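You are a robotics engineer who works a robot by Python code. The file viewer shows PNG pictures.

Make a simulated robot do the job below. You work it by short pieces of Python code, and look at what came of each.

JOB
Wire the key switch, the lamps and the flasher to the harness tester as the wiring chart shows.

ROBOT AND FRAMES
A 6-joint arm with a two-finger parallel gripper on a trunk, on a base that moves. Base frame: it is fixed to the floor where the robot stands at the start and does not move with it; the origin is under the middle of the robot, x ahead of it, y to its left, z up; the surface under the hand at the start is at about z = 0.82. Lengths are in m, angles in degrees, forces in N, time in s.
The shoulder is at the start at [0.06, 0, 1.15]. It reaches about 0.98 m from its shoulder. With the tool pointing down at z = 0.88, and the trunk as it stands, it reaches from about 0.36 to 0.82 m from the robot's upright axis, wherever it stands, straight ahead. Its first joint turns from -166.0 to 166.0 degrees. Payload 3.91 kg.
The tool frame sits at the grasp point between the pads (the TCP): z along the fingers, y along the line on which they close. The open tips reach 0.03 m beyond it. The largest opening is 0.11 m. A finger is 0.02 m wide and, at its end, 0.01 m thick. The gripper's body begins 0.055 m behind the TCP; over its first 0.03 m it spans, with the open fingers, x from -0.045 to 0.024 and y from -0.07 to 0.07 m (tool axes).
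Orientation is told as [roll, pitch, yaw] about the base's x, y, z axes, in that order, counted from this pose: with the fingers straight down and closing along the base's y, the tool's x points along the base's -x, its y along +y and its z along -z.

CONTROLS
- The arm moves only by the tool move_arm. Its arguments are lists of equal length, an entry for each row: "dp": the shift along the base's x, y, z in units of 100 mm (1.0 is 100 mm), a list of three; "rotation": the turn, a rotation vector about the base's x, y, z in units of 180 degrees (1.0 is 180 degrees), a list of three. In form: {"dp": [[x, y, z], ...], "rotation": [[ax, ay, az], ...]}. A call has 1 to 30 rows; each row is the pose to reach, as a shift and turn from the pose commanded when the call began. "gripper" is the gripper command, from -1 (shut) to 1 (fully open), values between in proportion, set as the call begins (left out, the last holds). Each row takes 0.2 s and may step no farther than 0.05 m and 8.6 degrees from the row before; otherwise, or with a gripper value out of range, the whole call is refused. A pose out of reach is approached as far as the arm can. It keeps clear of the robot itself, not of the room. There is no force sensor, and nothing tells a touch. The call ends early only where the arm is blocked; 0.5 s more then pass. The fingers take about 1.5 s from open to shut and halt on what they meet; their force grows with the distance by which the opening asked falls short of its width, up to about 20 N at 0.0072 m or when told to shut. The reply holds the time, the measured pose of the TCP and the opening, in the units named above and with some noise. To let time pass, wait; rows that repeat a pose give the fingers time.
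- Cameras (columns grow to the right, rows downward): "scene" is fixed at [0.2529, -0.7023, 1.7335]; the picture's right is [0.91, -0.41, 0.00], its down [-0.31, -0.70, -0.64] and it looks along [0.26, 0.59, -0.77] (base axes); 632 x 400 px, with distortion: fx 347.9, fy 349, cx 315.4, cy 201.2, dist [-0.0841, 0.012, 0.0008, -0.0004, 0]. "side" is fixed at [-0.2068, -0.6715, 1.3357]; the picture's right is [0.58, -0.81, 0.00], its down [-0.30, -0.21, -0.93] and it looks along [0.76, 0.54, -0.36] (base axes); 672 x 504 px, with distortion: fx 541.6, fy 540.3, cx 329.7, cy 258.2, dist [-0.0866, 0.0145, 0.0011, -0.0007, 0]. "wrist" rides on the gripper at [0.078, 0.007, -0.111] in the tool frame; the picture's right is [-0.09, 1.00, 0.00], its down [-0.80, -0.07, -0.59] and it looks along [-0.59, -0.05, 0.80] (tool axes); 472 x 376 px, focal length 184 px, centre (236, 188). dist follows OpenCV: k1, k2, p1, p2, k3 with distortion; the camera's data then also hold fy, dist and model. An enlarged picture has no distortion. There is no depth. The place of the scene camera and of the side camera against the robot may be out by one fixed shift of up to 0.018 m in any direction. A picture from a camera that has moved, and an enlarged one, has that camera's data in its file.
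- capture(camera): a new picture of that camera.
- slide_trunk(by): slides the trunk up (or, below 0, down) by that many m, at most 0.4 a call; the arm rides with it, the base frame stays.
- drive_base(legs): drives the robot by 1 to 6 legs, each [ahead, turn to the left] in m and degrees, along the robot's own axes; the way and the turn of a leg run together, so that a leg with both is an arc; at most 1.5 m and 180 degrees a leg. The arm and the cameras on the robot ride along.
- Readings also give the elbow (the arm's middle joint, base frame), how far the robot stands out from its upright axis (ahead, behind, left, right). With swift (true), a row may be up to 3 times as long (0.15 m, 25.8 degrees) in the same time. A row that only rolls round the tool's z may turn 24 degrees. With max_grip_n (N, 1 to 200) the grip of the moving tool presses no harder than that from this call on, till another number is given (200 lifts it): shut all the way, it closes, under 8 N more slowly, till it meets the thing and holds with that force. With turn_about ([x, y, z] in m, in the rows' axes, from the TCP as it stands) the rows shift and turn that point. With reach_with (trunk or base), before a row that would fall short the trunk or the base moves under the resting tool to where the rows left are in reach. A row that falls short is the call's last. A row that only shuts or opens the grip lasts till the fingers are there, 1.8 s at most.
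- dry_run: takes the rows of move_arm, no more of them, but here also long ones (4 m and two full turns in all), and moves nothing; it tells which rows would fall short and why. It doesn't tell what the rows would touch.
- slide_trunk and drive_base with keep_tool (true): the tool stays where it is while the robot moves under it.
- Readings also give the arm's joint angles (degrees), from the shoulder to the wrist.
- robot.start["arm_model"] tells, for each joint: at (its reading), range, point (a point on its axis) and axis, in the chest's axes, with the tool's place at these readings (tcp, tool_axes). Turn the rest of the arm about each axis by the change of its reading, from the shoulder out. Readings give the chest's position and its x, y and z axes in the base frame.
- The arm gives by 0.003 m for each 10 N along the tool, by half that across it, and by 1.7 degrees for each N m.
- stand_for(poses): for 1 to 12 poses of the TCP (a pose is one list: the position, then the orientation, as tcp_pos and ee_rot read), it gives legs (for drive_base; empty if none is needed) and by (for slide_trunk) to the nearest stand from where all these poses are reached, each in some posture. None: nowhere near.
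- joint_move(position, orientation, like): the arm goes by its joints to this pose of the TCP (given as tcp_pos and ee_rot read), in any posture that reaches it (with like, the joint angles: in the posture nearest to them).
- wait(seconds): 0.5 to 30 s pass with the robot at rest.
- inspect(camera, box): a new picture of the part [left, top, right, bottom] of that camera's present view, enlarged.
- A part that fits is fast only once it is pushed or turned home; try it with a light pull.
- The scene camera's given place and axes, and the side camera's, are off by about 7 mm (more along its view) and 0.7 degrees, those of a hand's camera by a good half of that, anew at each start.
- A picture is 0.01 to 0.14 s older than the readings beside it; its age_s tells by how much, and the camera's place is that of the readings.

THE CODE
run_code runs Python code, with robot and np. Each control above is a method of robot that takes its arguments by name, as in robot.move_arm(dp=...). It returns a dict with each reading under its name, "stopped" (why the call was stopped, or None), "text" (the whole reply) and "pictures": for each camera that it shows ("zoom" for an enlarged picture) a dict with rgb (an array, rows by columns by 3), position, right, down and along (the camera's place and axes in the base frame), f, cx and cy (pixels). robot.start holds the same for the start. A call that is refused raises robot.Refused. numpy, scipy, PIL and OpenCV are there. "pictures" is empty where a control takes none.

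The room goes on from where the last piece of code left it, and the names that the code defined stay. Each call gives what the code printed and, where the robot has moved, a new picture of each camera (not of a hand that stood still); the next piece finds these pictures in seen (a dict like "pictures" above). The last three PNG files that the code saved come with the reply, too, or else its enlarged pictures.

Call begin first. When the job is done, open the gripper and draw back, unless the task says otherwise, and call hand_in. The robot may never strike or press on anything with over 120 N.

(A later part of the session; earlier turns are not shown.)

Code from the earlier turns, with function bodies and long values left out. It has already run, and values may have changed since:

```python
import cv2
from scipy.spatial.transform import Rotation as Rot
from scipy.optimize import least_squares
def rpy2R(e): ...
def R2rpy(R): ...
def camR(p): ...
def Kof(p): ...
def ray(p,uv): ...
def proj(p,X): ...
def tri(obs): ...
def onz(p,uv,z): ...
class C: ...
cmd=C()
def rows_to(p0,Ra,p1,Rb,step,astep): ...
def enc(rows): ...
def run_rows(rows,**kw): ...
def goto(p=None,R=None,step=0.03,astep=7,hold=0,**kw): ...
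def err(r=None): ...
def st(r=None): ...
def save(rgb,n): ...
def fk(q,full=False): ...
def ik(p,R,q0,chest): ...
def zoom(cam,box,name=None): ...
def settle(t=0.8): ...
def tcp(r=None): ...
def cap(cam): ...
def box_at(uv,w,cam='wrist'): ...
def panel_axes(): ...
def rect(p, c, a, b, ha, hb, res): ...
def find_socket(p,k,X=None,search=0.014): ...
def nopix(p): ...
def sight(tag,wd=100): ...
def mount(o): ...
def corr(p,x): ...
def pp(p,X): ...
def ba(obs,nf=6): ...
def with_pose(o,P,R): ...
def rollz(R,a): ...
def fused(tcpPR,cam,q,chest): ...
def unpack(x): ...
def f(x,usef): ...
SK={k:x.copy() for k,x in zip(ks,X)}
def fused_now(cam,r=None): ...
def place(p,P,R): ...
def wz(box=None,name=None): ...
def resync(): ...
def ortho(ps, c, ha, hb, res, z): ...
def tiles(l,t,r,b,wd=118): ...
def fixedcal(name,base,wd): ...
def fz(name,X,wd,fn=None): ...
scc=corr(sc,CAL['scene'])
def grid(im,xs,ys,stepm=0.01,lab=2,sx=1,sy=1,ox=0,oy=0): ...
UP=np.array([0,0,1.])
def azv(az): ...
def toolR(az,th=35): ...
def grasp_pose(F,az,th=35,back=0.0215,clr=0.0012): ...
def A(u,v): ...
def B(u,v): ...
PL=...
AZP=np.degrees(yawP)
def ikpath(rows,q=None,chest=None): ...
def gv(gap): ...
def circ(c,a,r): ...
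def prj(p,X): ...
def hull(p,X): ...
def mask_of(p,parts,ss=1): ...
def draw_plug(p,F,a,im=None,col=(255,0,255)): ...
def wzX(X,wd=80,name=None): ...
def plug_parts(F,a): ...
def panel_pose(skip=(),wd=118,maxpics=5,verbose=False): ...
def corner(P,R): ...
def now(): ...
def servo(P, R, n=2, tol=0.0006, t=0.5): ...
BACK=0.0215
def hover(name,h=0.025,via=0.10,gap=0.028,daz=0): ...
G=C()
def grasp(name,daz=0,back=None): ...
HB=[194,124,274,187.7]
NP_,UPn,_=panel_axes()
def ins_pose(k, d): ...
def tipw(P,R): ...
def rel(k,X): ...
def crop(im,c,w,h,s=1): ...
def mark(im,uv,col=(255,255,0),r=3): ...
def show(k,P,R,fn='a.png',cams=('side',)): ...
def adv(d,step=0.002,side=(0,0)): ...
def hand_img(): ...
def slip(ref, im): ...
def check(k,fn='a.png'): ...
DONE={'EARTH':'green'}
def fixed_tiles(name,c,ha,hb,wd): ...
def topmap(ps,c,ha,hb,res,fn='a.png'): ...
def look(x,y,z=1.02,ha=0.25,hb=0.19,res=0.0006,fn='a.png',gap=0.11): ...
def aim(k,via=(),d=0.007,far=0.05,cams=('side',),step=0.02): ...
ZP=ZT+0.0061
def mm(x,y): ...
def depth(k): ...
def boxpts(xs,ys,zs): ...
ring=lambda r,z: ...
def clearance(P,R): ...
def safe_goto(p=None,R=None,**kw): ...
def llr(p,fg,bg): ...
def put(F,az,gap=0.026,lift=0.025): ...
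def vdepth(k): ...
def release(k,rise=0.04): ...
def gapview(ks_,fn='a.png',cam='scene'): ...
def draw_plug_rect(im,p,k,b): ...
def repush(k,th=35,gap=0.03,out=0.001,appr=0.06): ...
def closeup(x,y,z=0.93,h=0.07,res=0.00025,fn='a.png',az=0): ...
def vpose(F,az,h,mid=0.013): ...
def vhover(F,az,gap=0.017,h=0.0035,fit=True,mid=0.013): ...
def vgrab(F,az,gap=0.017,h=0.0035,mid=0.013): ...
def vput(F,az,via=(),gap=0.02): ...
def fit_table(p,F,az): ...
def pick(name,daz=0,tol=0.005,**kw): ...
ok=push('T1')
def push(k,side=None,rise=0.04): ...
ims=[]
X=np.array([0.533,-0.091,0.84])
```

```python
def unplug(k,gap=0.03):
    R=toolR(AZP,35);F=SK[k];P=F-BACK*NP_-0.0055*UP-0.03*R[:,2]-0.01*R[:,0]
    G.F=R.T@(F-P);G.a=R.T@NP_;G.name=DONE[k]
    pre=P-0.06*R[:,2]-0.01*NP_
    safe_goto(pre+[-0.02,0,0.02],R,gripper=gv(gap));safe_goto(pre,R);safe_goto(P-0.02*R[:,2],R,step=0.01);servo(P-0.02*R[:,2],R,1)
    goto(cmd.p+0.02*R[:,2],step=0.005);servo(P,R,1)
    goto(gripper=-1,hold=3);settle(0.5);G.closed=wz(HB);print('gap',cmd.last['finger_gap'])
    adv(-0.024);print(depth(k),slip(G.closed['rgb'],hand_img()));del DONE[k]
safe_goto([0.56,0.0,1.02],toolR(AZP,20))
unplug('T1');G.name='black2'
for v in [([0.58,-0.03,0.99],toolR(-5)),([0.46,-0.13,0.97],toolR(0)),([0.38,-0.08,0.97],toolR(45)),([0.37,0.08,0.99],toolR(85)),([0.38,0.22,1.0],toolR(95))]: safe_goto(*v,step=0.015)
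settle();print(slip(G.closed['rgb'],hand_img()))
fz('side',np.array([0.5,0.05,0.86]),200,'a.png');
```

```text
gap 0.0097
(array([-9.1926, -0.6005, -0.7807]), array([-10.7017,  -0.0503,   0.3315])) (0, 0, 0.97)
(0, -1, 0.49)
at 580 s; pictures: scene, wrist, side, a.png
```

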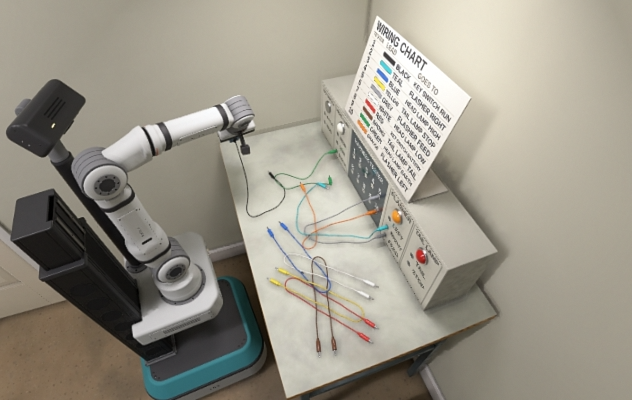

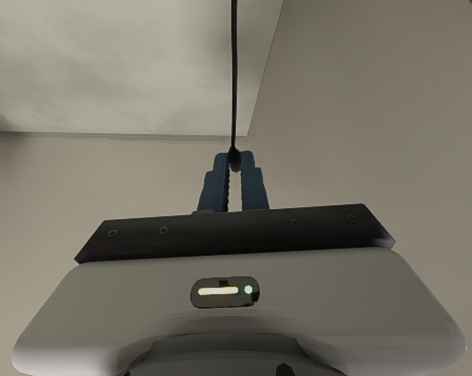

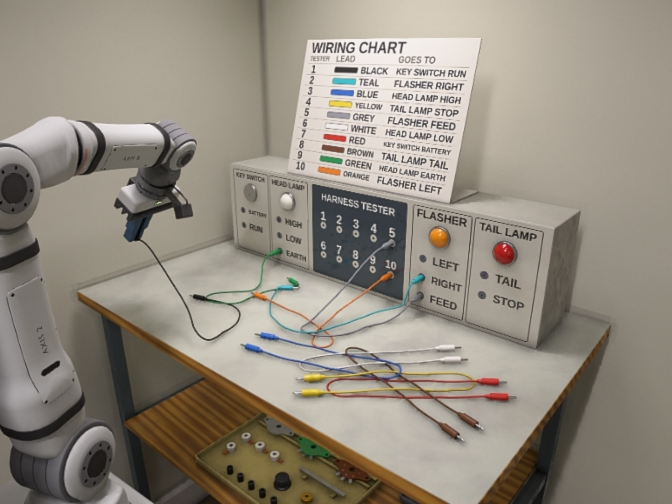

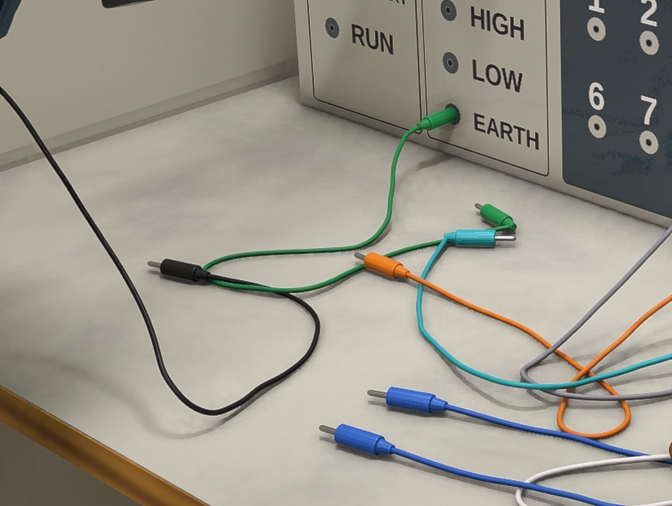

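```python
safe_goto([0.40,0.28,0.93],toolR(85),step=0.015)
put(mm(415,320),80)
safe_goto(cmd.p+[0,0,0.08])
closeup(0.59,0.05,z=0.95,h=0.08,res=0.0003)
```

```text
at 597 s; pictures: scene, wrist, side, a.png
```

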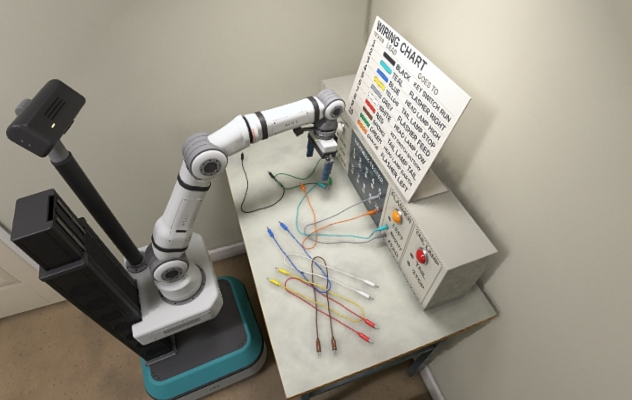

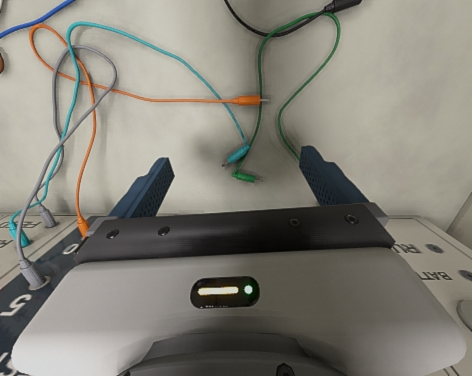

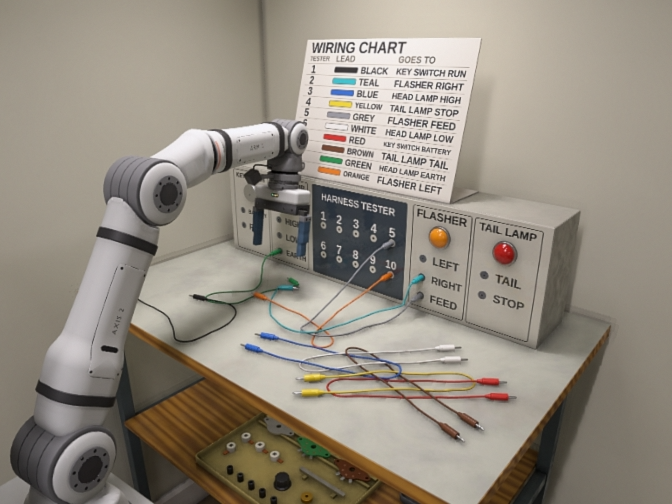

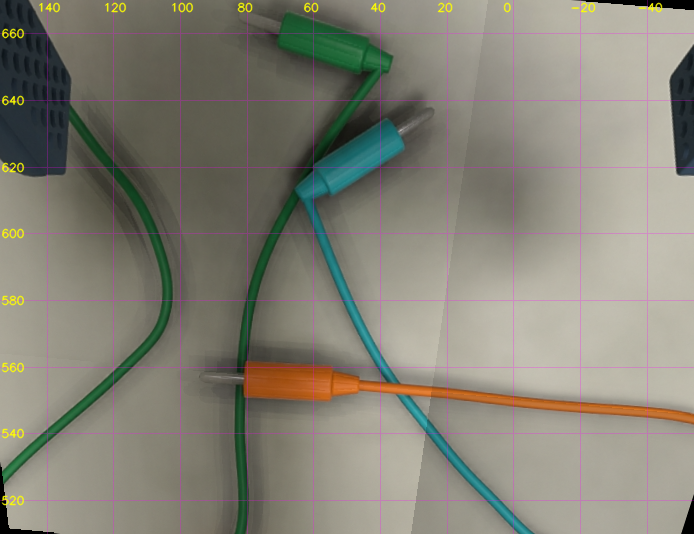

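```python
PL['orange1']=(mm(556,80.5),87)
pick('orange1')
aim('LEFT',via=[([0.53,0.0,0.94],toolR(50)),([0.52,-0.12,0.97],toolR(10)),([0.56,-0.23,0.985],toolR(-5))],step=0.015)
```

```text
orange1 fit [0.5562 0.0801 0.8261] 86.8 shift [ 0.2 -0.4  0. ] -0.2 score 0.77
at grasp: err [-0.4 -0.9  1.2] plug refit [-0.4  0.3  0. ] 0.1 0.82
gap 0.01 F in tool [-10.8051   0.      39.1692]
pnp ['TAIL', 'STOP', 'T4', 'T9', 'T2', 'T3', 'T7', 'T8'] res 0.19 d [-0.1 -0.1 -0.7] [-0.03  0.01 -0.04]
tip [-7.2 -0.7 -0.8] slip (-1, -1, 0.35) gap 0.01
at 625 s; pictures: scene, wrist, side, a.png, b.png
```

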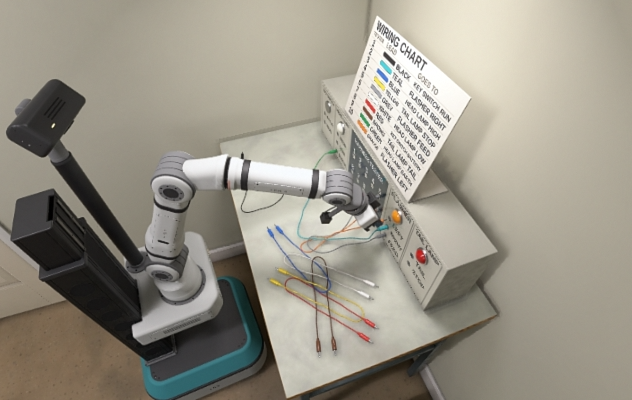

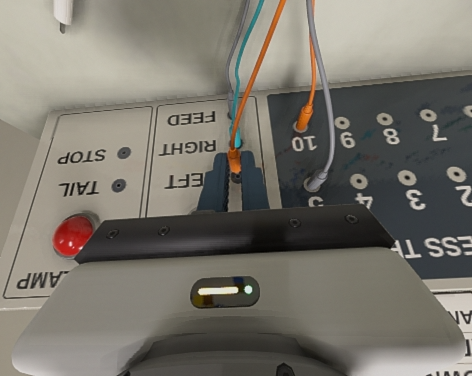

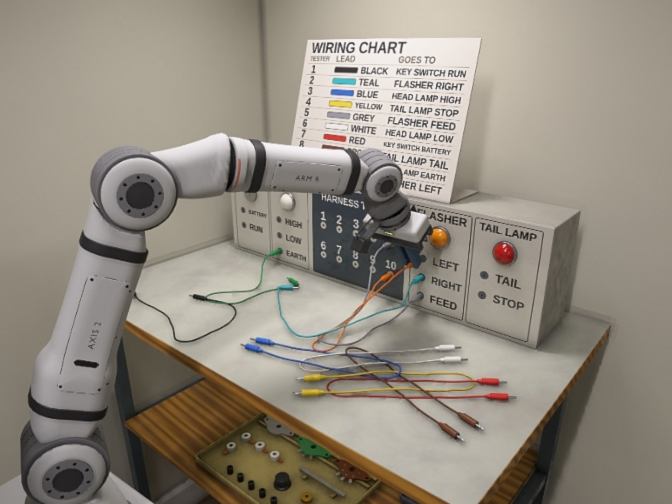

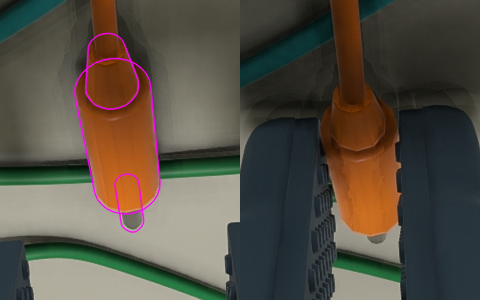

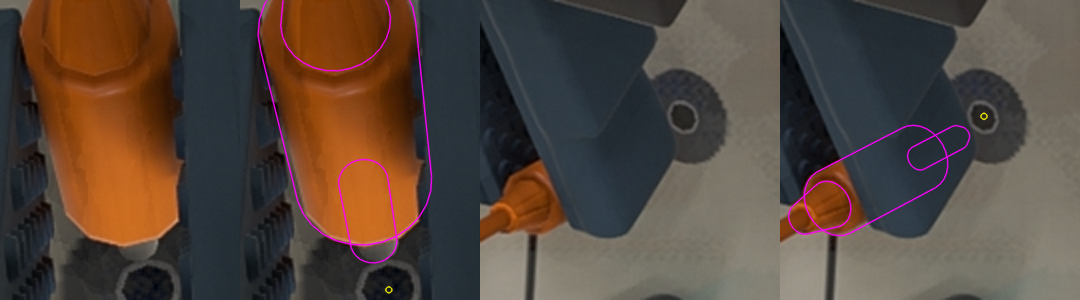

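```python
ok=push('LEFT',side=(0.0004,0.0003))
FN=np.array([-0.0105,0,0.0376])
_grasp=grasp
def grasp(name,daz=0,back=None):
    _grasp(name,daz,back)
    if back is None: G.F=(G.F+FN)/2
if ok:
    safe_goto([0.58,-0.23,1.03]);look(0.54,0.03,z=1.04,ha=0.25,hb=0.16,res=0.00055,fn='b.png')
```

```text
['c-2.5 m-3.2,0.3,-0.6 n7 s0,-1', 'c3.5 m3.1,-0.3,-0.2 n7 s0,0', 'c10.5 m7.7,-0.2,-0.2 n7 s0,0', 'c18.0 m14.2,-0.2,-0.3 n6 s0,0', 'c19.3 m14.2,-0.2,-0.3 n6 s0,0', 'c20.6 m14.3,-0.3,-0.3 n6 s0,0', 'c12.8 m14.3,-0.3,-0.2 n7 s0,0', 'c20.6 m14.3,-0.2,-0.3 n6 s0,0', 'c15.3 m14.3,-0.3,-0.2 n7 s0,0']
home depth 14.3 held True
at 647 s; pictures: scene, wrist, side, a.png, b.png
```

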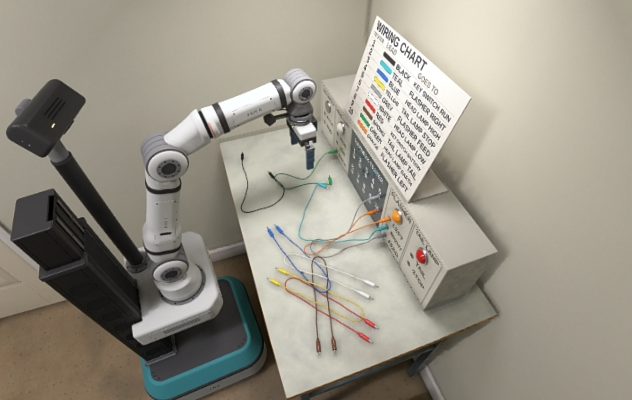

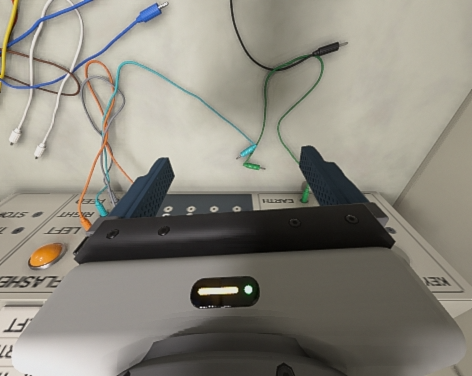

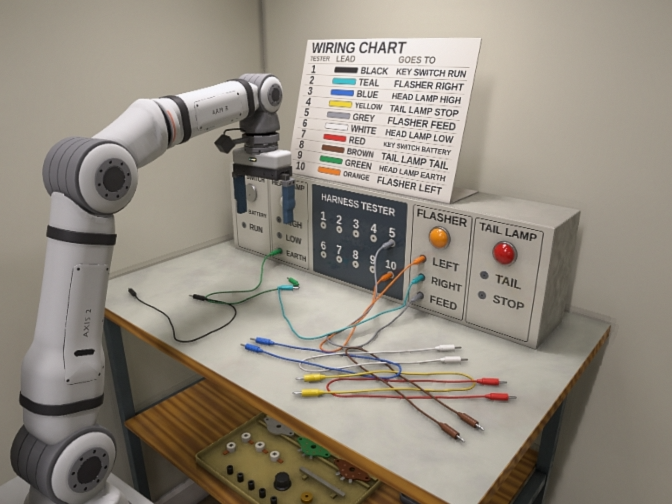

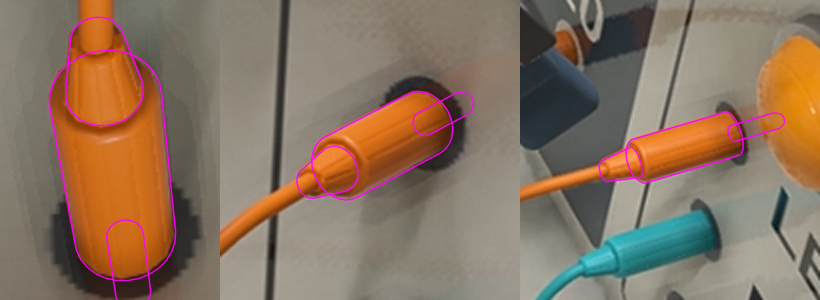

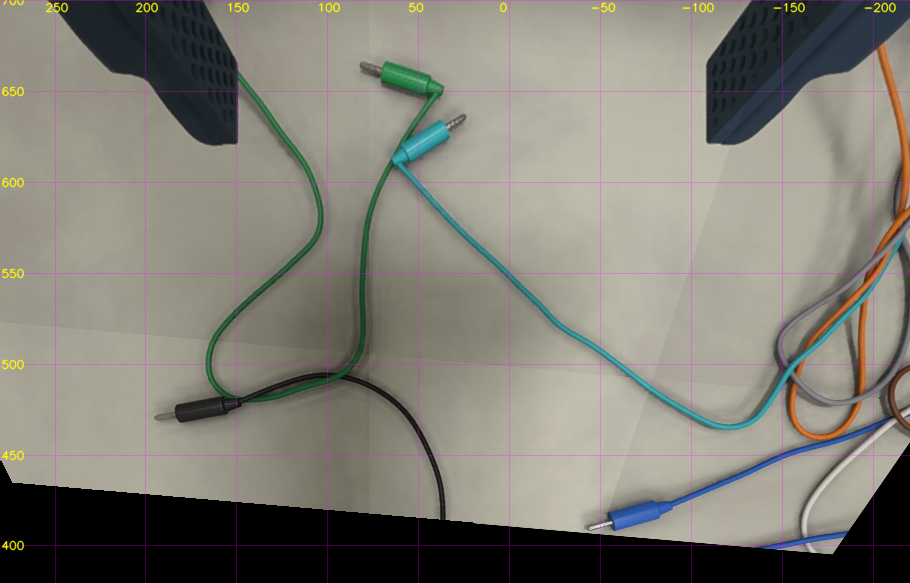

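```python
F,az=vhover(mm(629.5,35.5),-57,mid=0.011);vgrab(F,az,gap=0.018,h=0.0038,mid=0.011)
vput(mm(600,-30),10)
closeup(0.61,0.01,z=0.95,h=0.075,res=0.0003,fn='b.png')
```

```text
fit [0.629  0.036  0.8261] -56.6 0.79 [-0.5  0.5  0. ]
down err [-0.5  0.5  0.2]
gap 0.0102
at 674 s; pictures: scene, wrist, side, a.png, b.png
```

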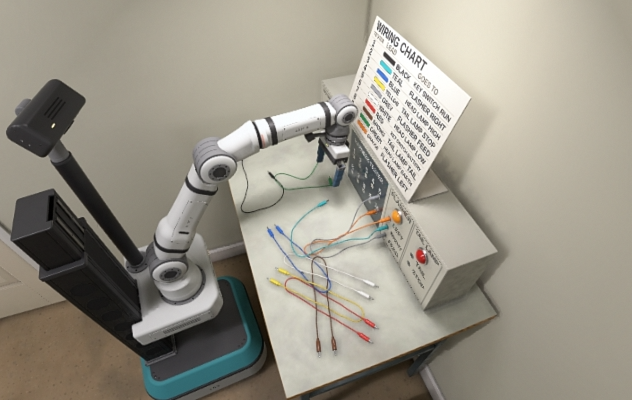

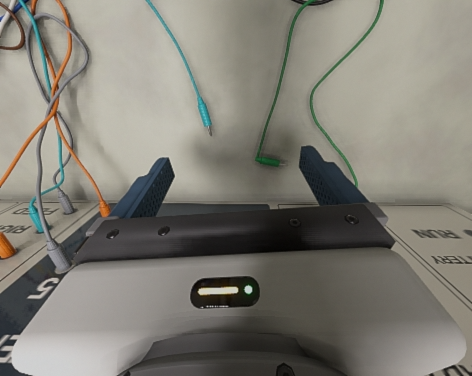

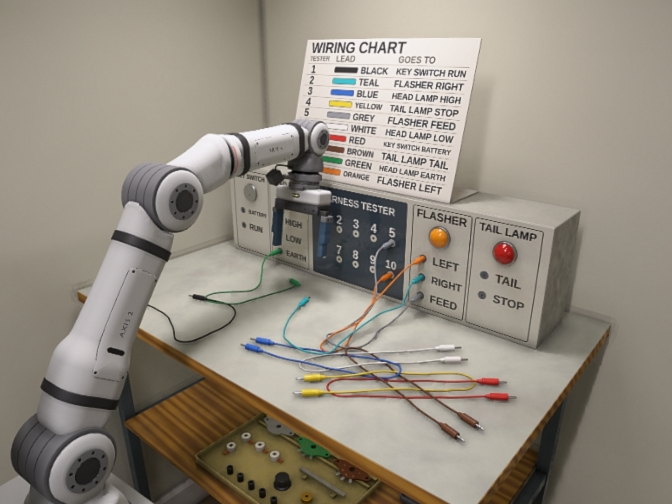

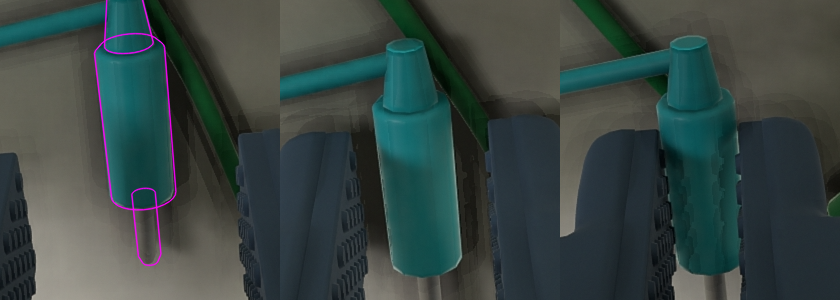

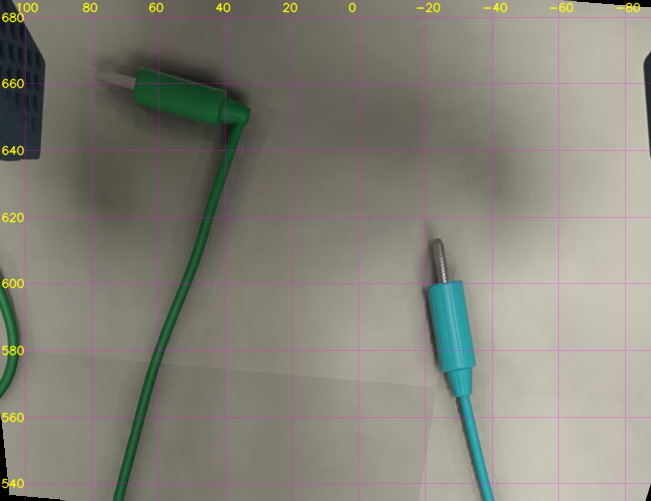

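```python
PL['teal1']=(mm(600,-26),8)
pick('teal1')
safe_goto([0.52,-0.01,0.89],toolR(60),step=0.015)
put(mm(455,10),100)
PL['green2']=(mm(659,65.5),74)
for az in (74,66,60): print([round(clearance(*(lambda P,R:(P+[0,0,h],R))(*grasp_pose(PL['green2'][0],az))),3) for h in (0,0.025,0.05,0.07,0.1)])
safe_goto(cmd.p+[0,0,0.07])
pick('green2',daz=-10,via=0.08)
aim('T9',via=[([0.60,0.02,0.93],toolR(30)),([0.60,-0.06,0.94],toolR(0))],step=0.015)
```

```text
teal1 fit [ 0.5984 -0.0258  0.8261] 9.1 shift [-1.6  0.2  0. ] 1.1 score 0.74
at grasp: err [0.1 0.3 0.2] plug refit [ 1.2 -0.4  0. ] 0.1 0.76
gap 0.0099 F in tool [-10.5941   0.      37.8469]
[np.float64(0.018), np.float64(0.018), np.float64(0.018), np.float64(0.018), np.float64(0.018)]
[np.float64(0.026), np.float64(0.026), np.float64(0.026), np.float64(0.026), np.float64(0.026)]
[np.float64(0.032), np.float64(0.032), np.float64(0.032), np.float64(0.032), np.float64(0.032)]
green2 fit [0.6596 0.065  0.8261] 72.2 shift [ 0.6 -0.5  0. ] -1.8 score 0.74
at grasp: err [-0.7 -0.  -0. ] plug refit [-0.5 -0.3  0. ] 0.1 0.77
gap 0.0096 F in tool [-11.4662   0.      37.9791]
pnp ['T7', 'T8', 'T6'] res 0.02 d [ 0.2 -0.4 -0.1] [-0.01  0.   -0.02]
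tip [-6.7  0.6 -0. ] slip (-1, -1, 0.46) gap 0.0096
at 721 s; pictures: scene, wrist, side, a.png, b.png
```

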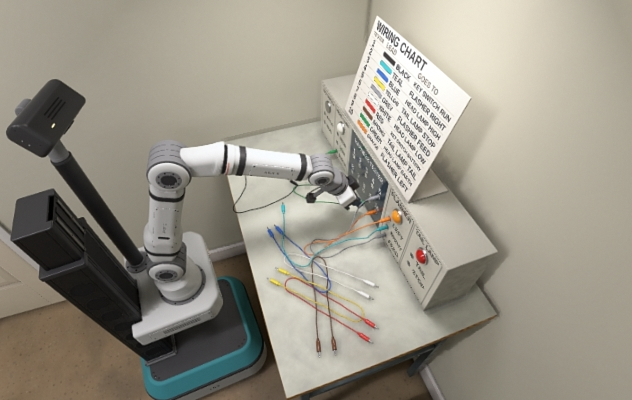

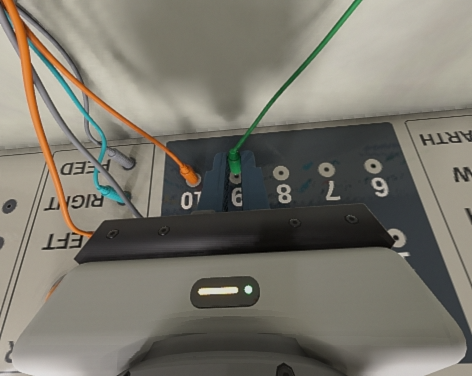

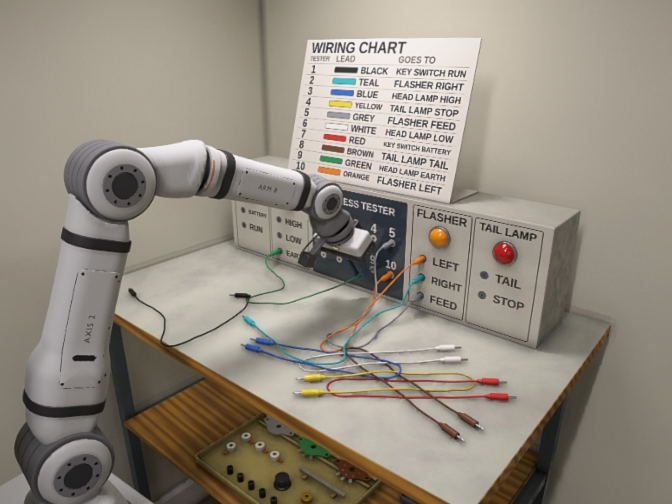

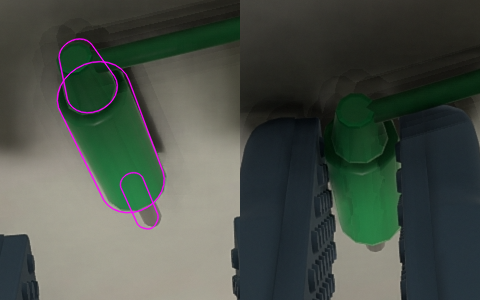

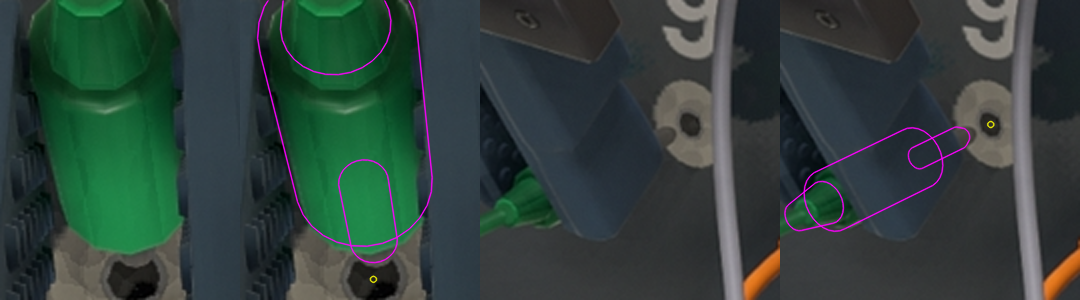

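```python
G.F=G.F+0.0012*G.a;G.off=G.off+[1.2,0,0]
ok=push('T9')
if ok:
    safe_goto([0.58,-0.10,1.03]);look(0.52,0.13,z=1.06,ha=0.27,hb=0.19,res=0.0006,fn='b.png')
```

```text
['c-2.5 m-2.7,-0.2,-0.5 n3 s0,0', 'c3.5 m2.0,-0.1,0.1 n4 s0,0', 'c10.5 m7.5,-0.1,0.1 n4 s0,0', 'c18.0 m12.9,-0.2,0.1 n4 s-1,0', 'c19.3 m13.0,-0.1,-0.1 n4 s-1,-1', 'c11.5 m13.0,-0.1,-0.0 n4 s-1,-1', 'c19.3 m13.0,-0.1,-0.2 n4 s-1,-1', 'c14.0 m13.0,-0.2,-0.1 n4 s-1,-1']
home depth 13.0 held True
at 742 s; pictures: scene, wrist, side, a.png, b.png
```

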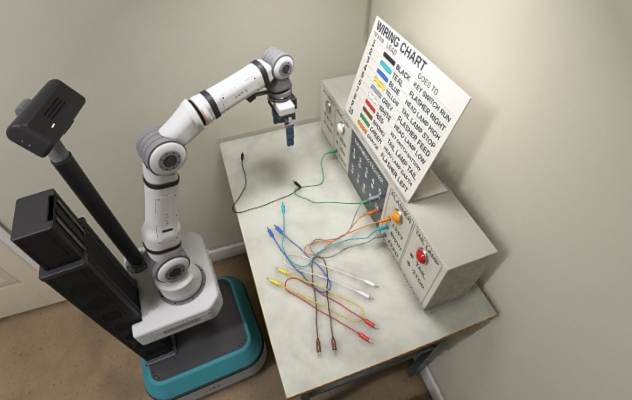

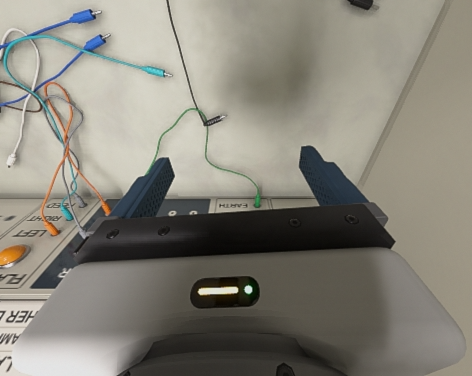

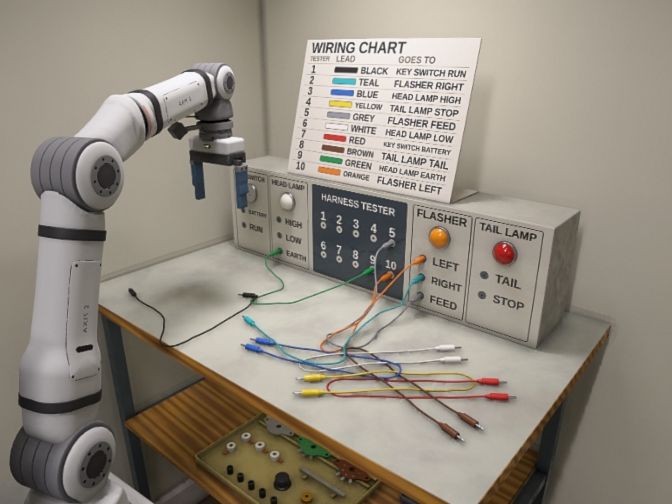

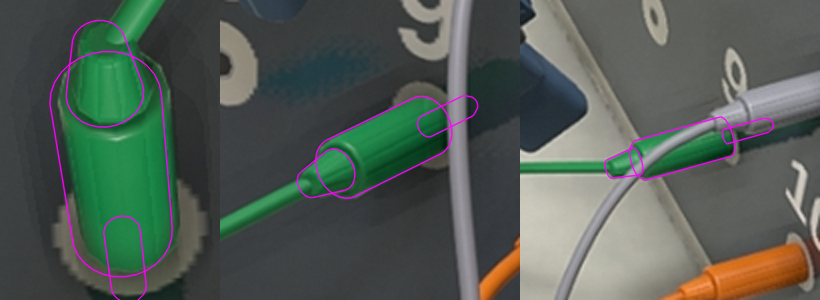

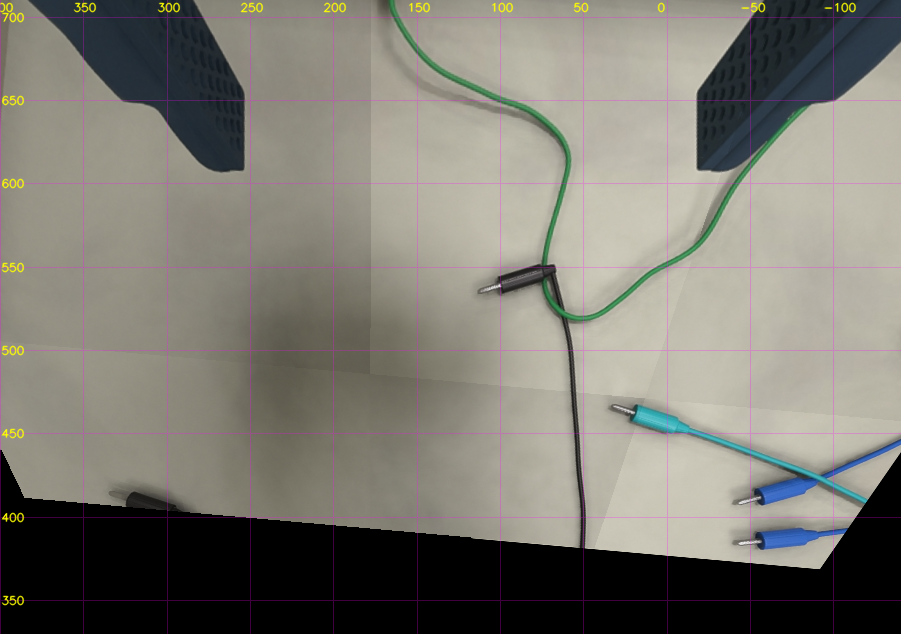

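```python
F,az=vhover(mm(540,100),106,mid=0.010);vgrab(F,az,gap=0.02,h=0.0025,mid=0.010)
vput(mm(625,12),-10,via=[([0.58,0.04,0.89],toolR(40,0))])
closeup(0.60,0.02,z=0.96,h=0.075,res=0.0003,fn='b.png')
```

```text
fit [0.5396 0.1002 0.8261] 105.4 0.71 [-0.4  0.2  0. ]
down err [0.3 1.2 0.5]
gap 0.0101
at 770 s; pictures: scene, wrist, side, a.png, b.png
```

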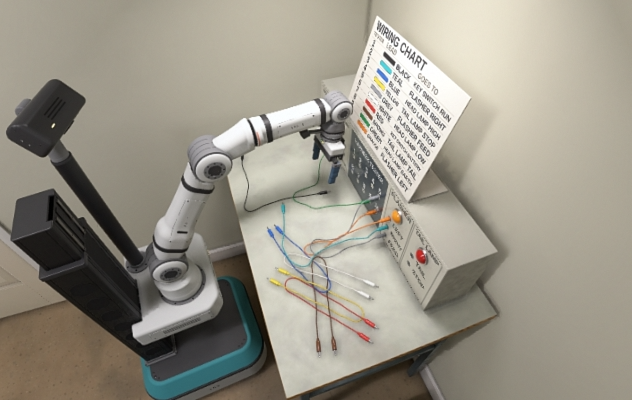

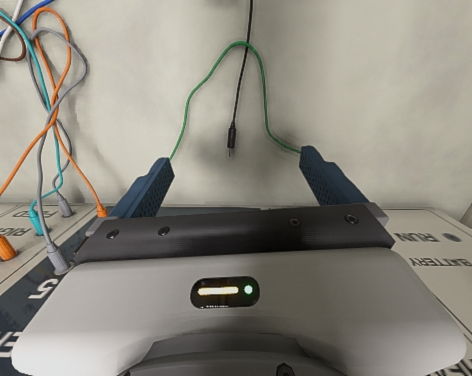

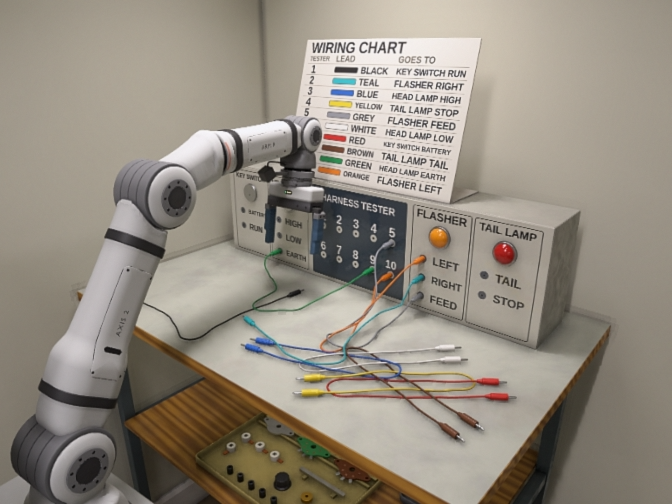

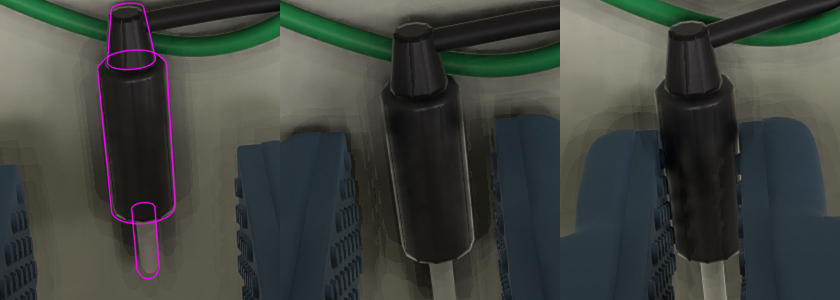

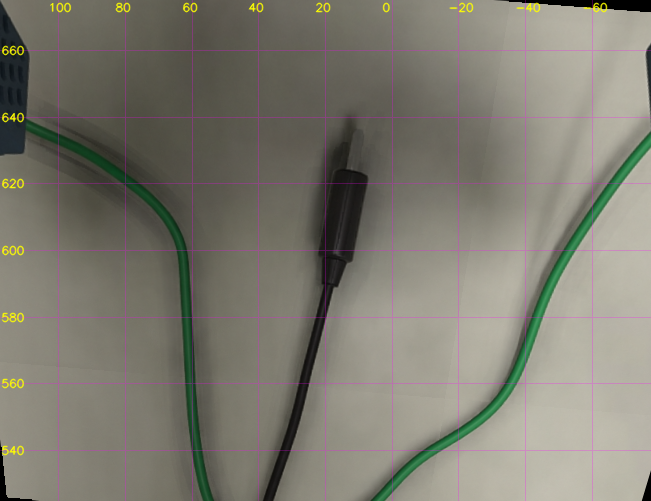

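```python
LM={}
def lm_points():
    L={}
    for k in SK:
        if k[0]=='T' and k!='TAIL': L['d'+k]=SK[k]+0.0215*UP
        else: L['a'+k]=SK[k]-0.032*UPn;L['b'+k]=SK[k]-0.058*UPn
    return L
LP_=lm_points();RES=0.00025
def grey_of(im): return im.astype(np.float32).mean(2)
safe_goto([0.52,0.0,1.05],toolR(AZP,35))
for y,want in [(-0.27,('TAIL','STOP','LEFT','RIGHT','FEED')),(-0.07,['T%d'%i for i in range(1,11)]),(0.2,('HIGH','LOW','EARTH','BATTERY','RUN'))]:
    safe_goto([0.55+0.087*y,y,1.06],toolR(AZP,42));settle();P,R,n=panel_pose(skip=tuple(DONE),maxpics=7,verbose=True)
    w=place(dict(f=184.3,cx=236.,cy=188.),P,R)
    for name,X in LP_.items():
        if name[1:] not in want: continue
        p=place(zoom('wrist',box_at(prj(w,X),80)),P,R)
        LM[name]=(X,rect(p,X,-UPn,-UP,0.012,0.012,RES)[0])
ims=[cv2.putText(v[1].copy(),k,(0,8),cv2.FONT_HERSHEY_SIMPLEX,0.33,(255,0,255),1) for k,v in LM.items()]
save(np.vstack([np.hstack(ims[i:i+10]) for i in (0,10,20)]),'a.png')
```

```text
pnp ['TAIL', 'STOP', 'T2', 'T3', 'T4', 'T6', 'T7', 'T8', 'T1'] res 0.03 d [ 0.1 -0.3  0.3] [ 0.01 -0.02 -0.03]
pnp ['T2', 'T3', 'T4', 'T7', 'T8', 'TAIL', 'STOP', 'T1', 'T6', 'RUN', 'HIGH', 'LOW'] res 0.03 d [-0.  -0.   0.1] [ 0.06  0.   -0.02]
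pnp ['HIGH', 'LOW', 'T1', 'T2', 'T3', 'T4', 'T6', 'T7', 'T8', 'BATTERY', 'RUN'] res 0.05 d [ 0.3 -0.9  0.1] [ 0.01 -0.01 -0.  ]
at 780 s; pictures: scene, wrist, side, a.png
```

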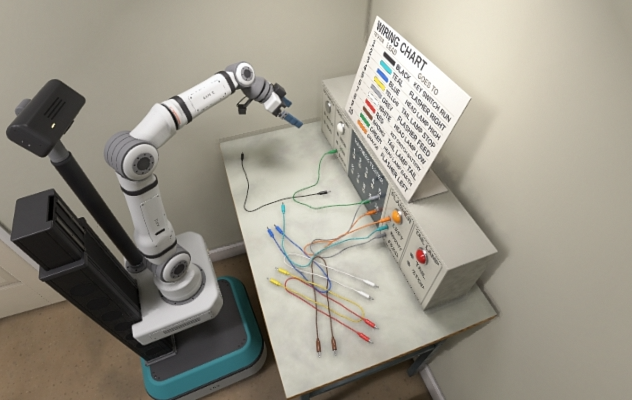

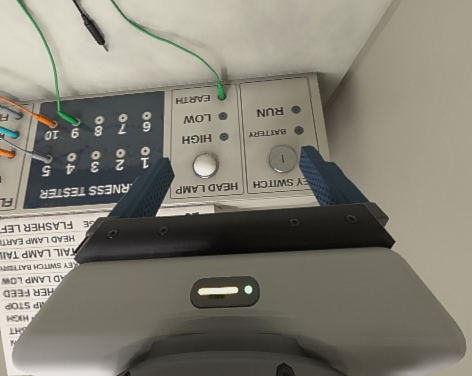

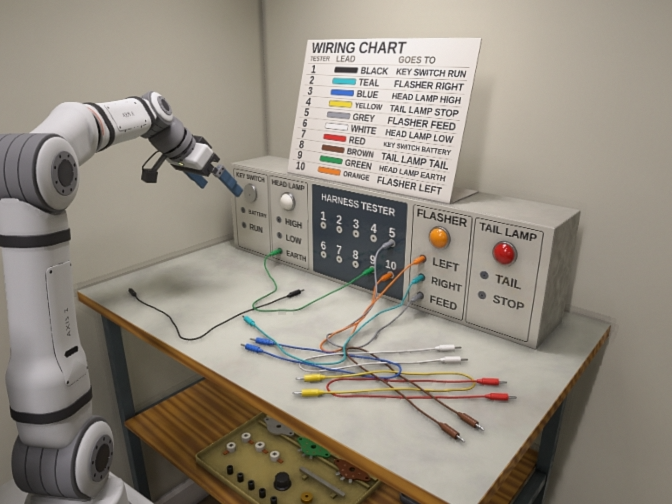

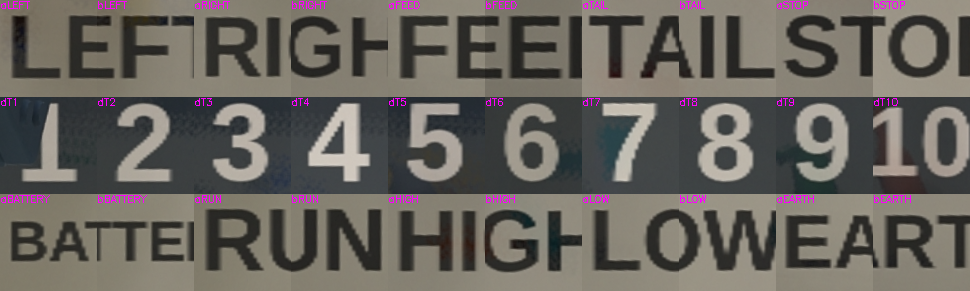

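```python
X=LP_['dT1'];p=place(zoom('wrist',box_at(prj(w,X),80)),P,R);LM['dT1']=(X,rect(p,X,-UPn,-UP,0.012,0.012,RES)[0])
def find_lm(p,name,search=0.004):
    X,T=LM[name];im,xs,ys=rect(p,X,-UPn,-UP,0.012+search,0.012+search,RES)
    m=cv2.matchTemplate(cv2.GaussianBlur(grey_of(im),(0,0),1),grey_of(T),cv2.TM_CCOEFF_NORMED);_,s,_,(i,j)=cv2.minMaxLoc(m)
    if not(0<i<m.shape[1]-1 and 0<j<m.shape[0]-1): return None,0,None
    di=0.5*(m[j,i-1]-m[j,i+1])/(m[j,i-1]-2*m[j,i]+m[j,i+1]);dj=0.5*(m[j-1,i]-m[j+1,i])/(m[j-1,i]-2*m[j,i]+m[j+1,i])
    Y=X-UPn*(-search+(i+di)*RES)-UP*(-search+(j+dj)*RES);return prj(p,Y),s,Y
def panel_pose(skip=(),wd=130,maxpics=4,verbose=False):
    w=cap('wrist');P0,Ra=fused_now(w);w=place(w,P0,Ra)
    PT={k:SK[k] for k in SK if k not in skip and k not in DONE};PT.update({k:v[0] for k,v in LM.items()})
    def vis(k):
        u,v=prj(w,PT[k]);lim=(208-(u-236)*0.055) if 92<u<372 else 255
        return 15<u<457 and 10<v<lim-6 and (PT[k]-w['position'])@w['along']>0.04
    left=[k for k in PT if vis(k)];obs=[];n=0;U={k:prj(w,PT[k]) for k in left};h=wd*376/472
    while left and n<maxpics:
        best=None
        for cu in np.arange(wd/2,472-wd/2+1,10):
            for cv in np.arange(h/2,250,10):
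                near=[k for k in left if abs(U[k][0]-cu)<wd/2-14 and abs(U[k][1]-cv)<h/2-14]
                sc_=sum(1/(1+abs(U[k][0]-236)/100) for k in near)
                if best is None or sc_>best[0]: best=(sc_,near)
        near=best[1]
        if not near: break
        c=(np.min([U[k] for k in near],0)+np.max([U[k] for k in near],0))/2
        p=place(zoom('wrist',box_at(c,wd)),P0,Ra);n+=1
        for k in near:
            left.remove(k);uv,s,Y=find_lm(p,k) if k in LM else find_socket(p,k,search=0.005)
            if s>0.9: obs.append((k,nopix(p),uv))
    def pose(x): return P0+x[:3],Rot.from_rotvec(x[3:]).as_matrix()@Ra
    def f(x):
        P,R=pose(x);return np.r_[np.ravel([(prj(place(p,P,R),PT[k])-uv)/(0.3 if k in LM else 0.15) for k,p,uv in obs]),x[:3]/0.0007,x[3:]/0.0015]
    s=least_squares(f,np.zeros(6),loss='soft_l1',x_scale=0.001)
    if verbose: print('pnp',len(obs),'res',(s.fun[:-6].std()).round(2) if obs else None,'d',(s.x[:3]*1000).round(1),np.degrees(s.x[3:]).round(2))
    return (*pose(s.x),len(obs))
PL['black1']=(mm(623,12),-10)
safe_goto([0.58,0.05,1.0],toolR(-8))
pick('black1')
aim('T1',step=0.015)
```

```text
black1 fit [0.6215 0.0129 0.8261] -10.9 shift [-1.5  0.9  0. ] -0.9 score 0.74
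at grasp: err [0.2 0.1 0.3] plug refit [0.3 0.5 0. ] 0.2 0.7
gap 0.0097 F in tool [-10.441    0.      37.9265]
pnp 21 res 0.59 d [ 0.3 -0.2  0.4] [ 0.   -0.05 -0.01]
tip [-6.5 -0.1 -0.1] slip (0, 0, 0.69) gap 0.0097
at 801 s; pictures: scene, wrist, side, a.png, b.png
```

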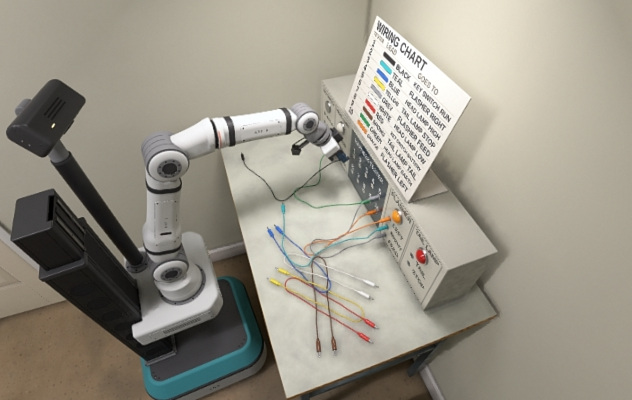

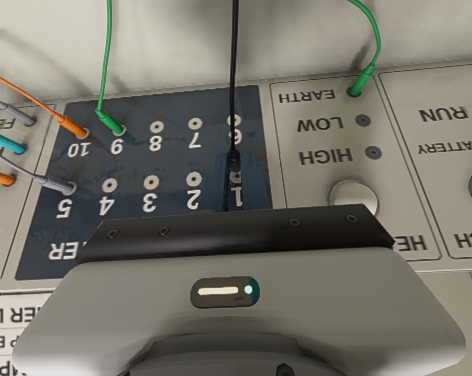

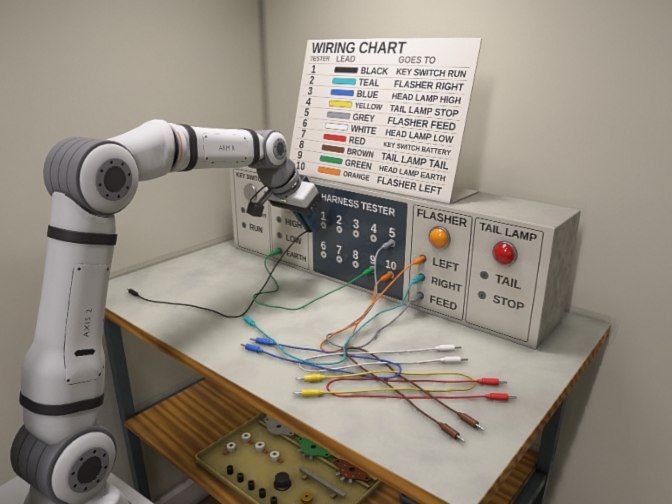

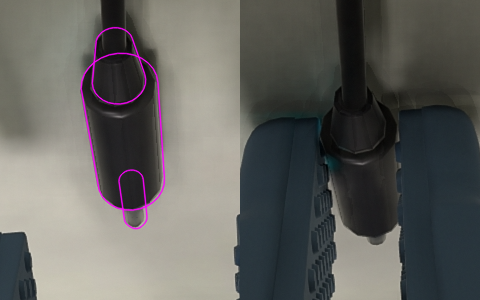

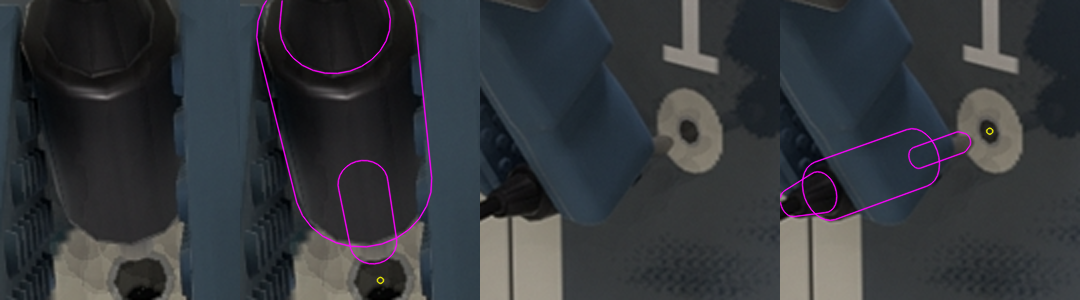

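```python
ok=push('T1')
if ok:
    safe_goto([0.58,0.03,1.02]);X=onz(scc,(243,157),ZP);print(X);closeup(X[0],X[1],z=0.96,h=0.045,res=0.0003,fn='b.png')
```

```text
['c-2.5 m-2.6,-1.1,-0.1 n20 s0,0', 'c3.5 m3.2,-0.1,0.5 n20 s0,0', 'c10.5 m8.3,-0.1,0.5 n20 s0,0', 'c18.0 m13.0,0.0,0.4 n20 s0,0', 'c19.3 m13.1,0.1,0.2 n19 s0,-1', 'c11.6 m13.1,0.0,0.3 n20 s0,-1', 'c19.3 m13.1,0.1,0.2 n20 s0,-1', 'c14.1 m13.1,0.1,0.3 n20 s0,-1']
home depth 13.1 held True
[0.4092 0.3043 0.8261]
at 825 s; pictures: scene, wrist, side, a.png, b.png
```

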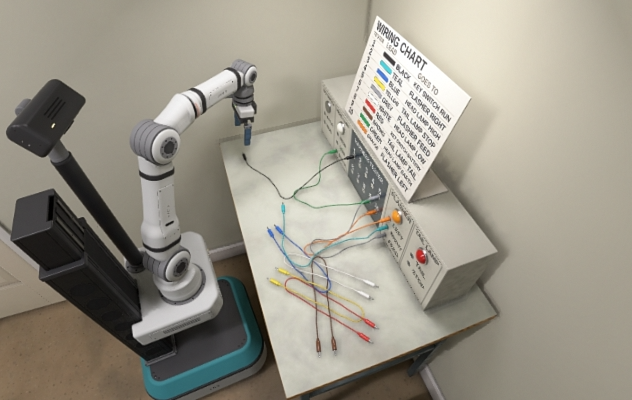

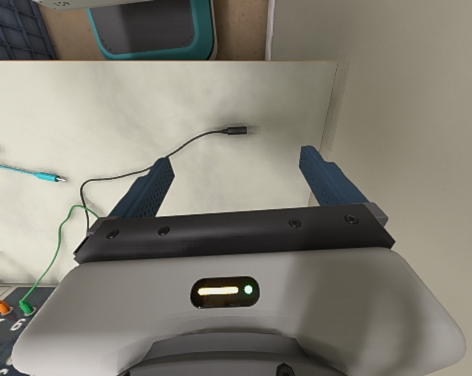

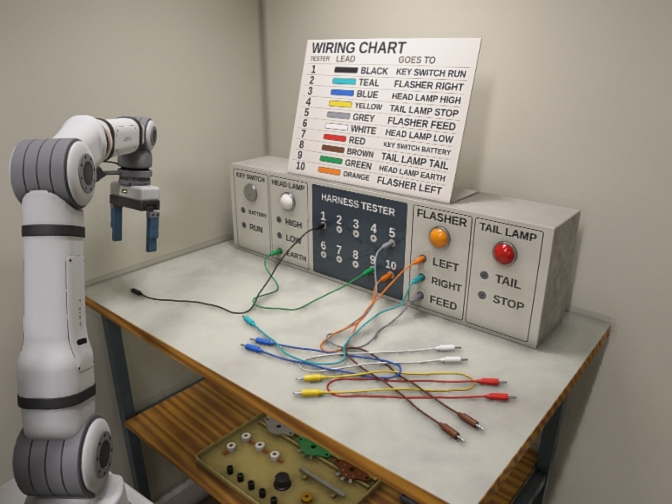

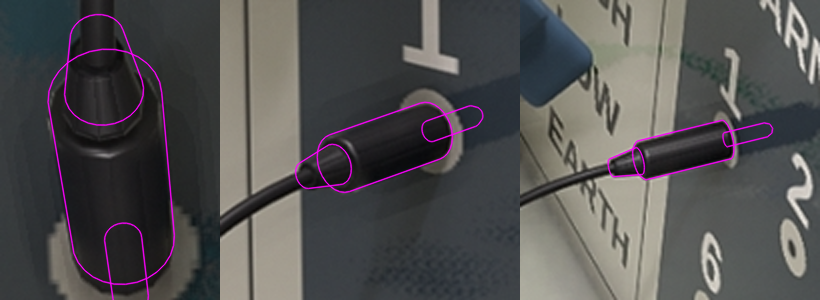

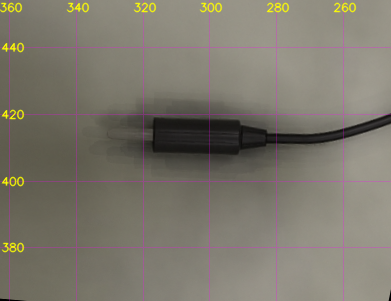

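```python
PL['black2']=(mm(414,317),88)
pick('black2')
aim('RUN',via=[([0.50,0.26,0.90],toolR(45))],step=0.015)
```

```text
black2 fit [0.4137 0.3147 0.8261] 87.2 shift [-0.3 -2.3  0. ] -0.8 score 0.77
at grasp: err [ 0.1 -0.1  0.1] plug refit [0.3 1.9 0. ] 1.1 0.69
gap 0.0098 F in tool [-10.8176   0.      37.9682]
pnp 8 res 0.58 d [ 0.8 -0.4 -0.9] [-0.01 -0.   -0.01]
tip [-6.8  0.1 -0.1] slip (-1, 0, 0.55) gap 0.0098
at 848 s; pictures: scene, wrist, side, a.png, b.png
```

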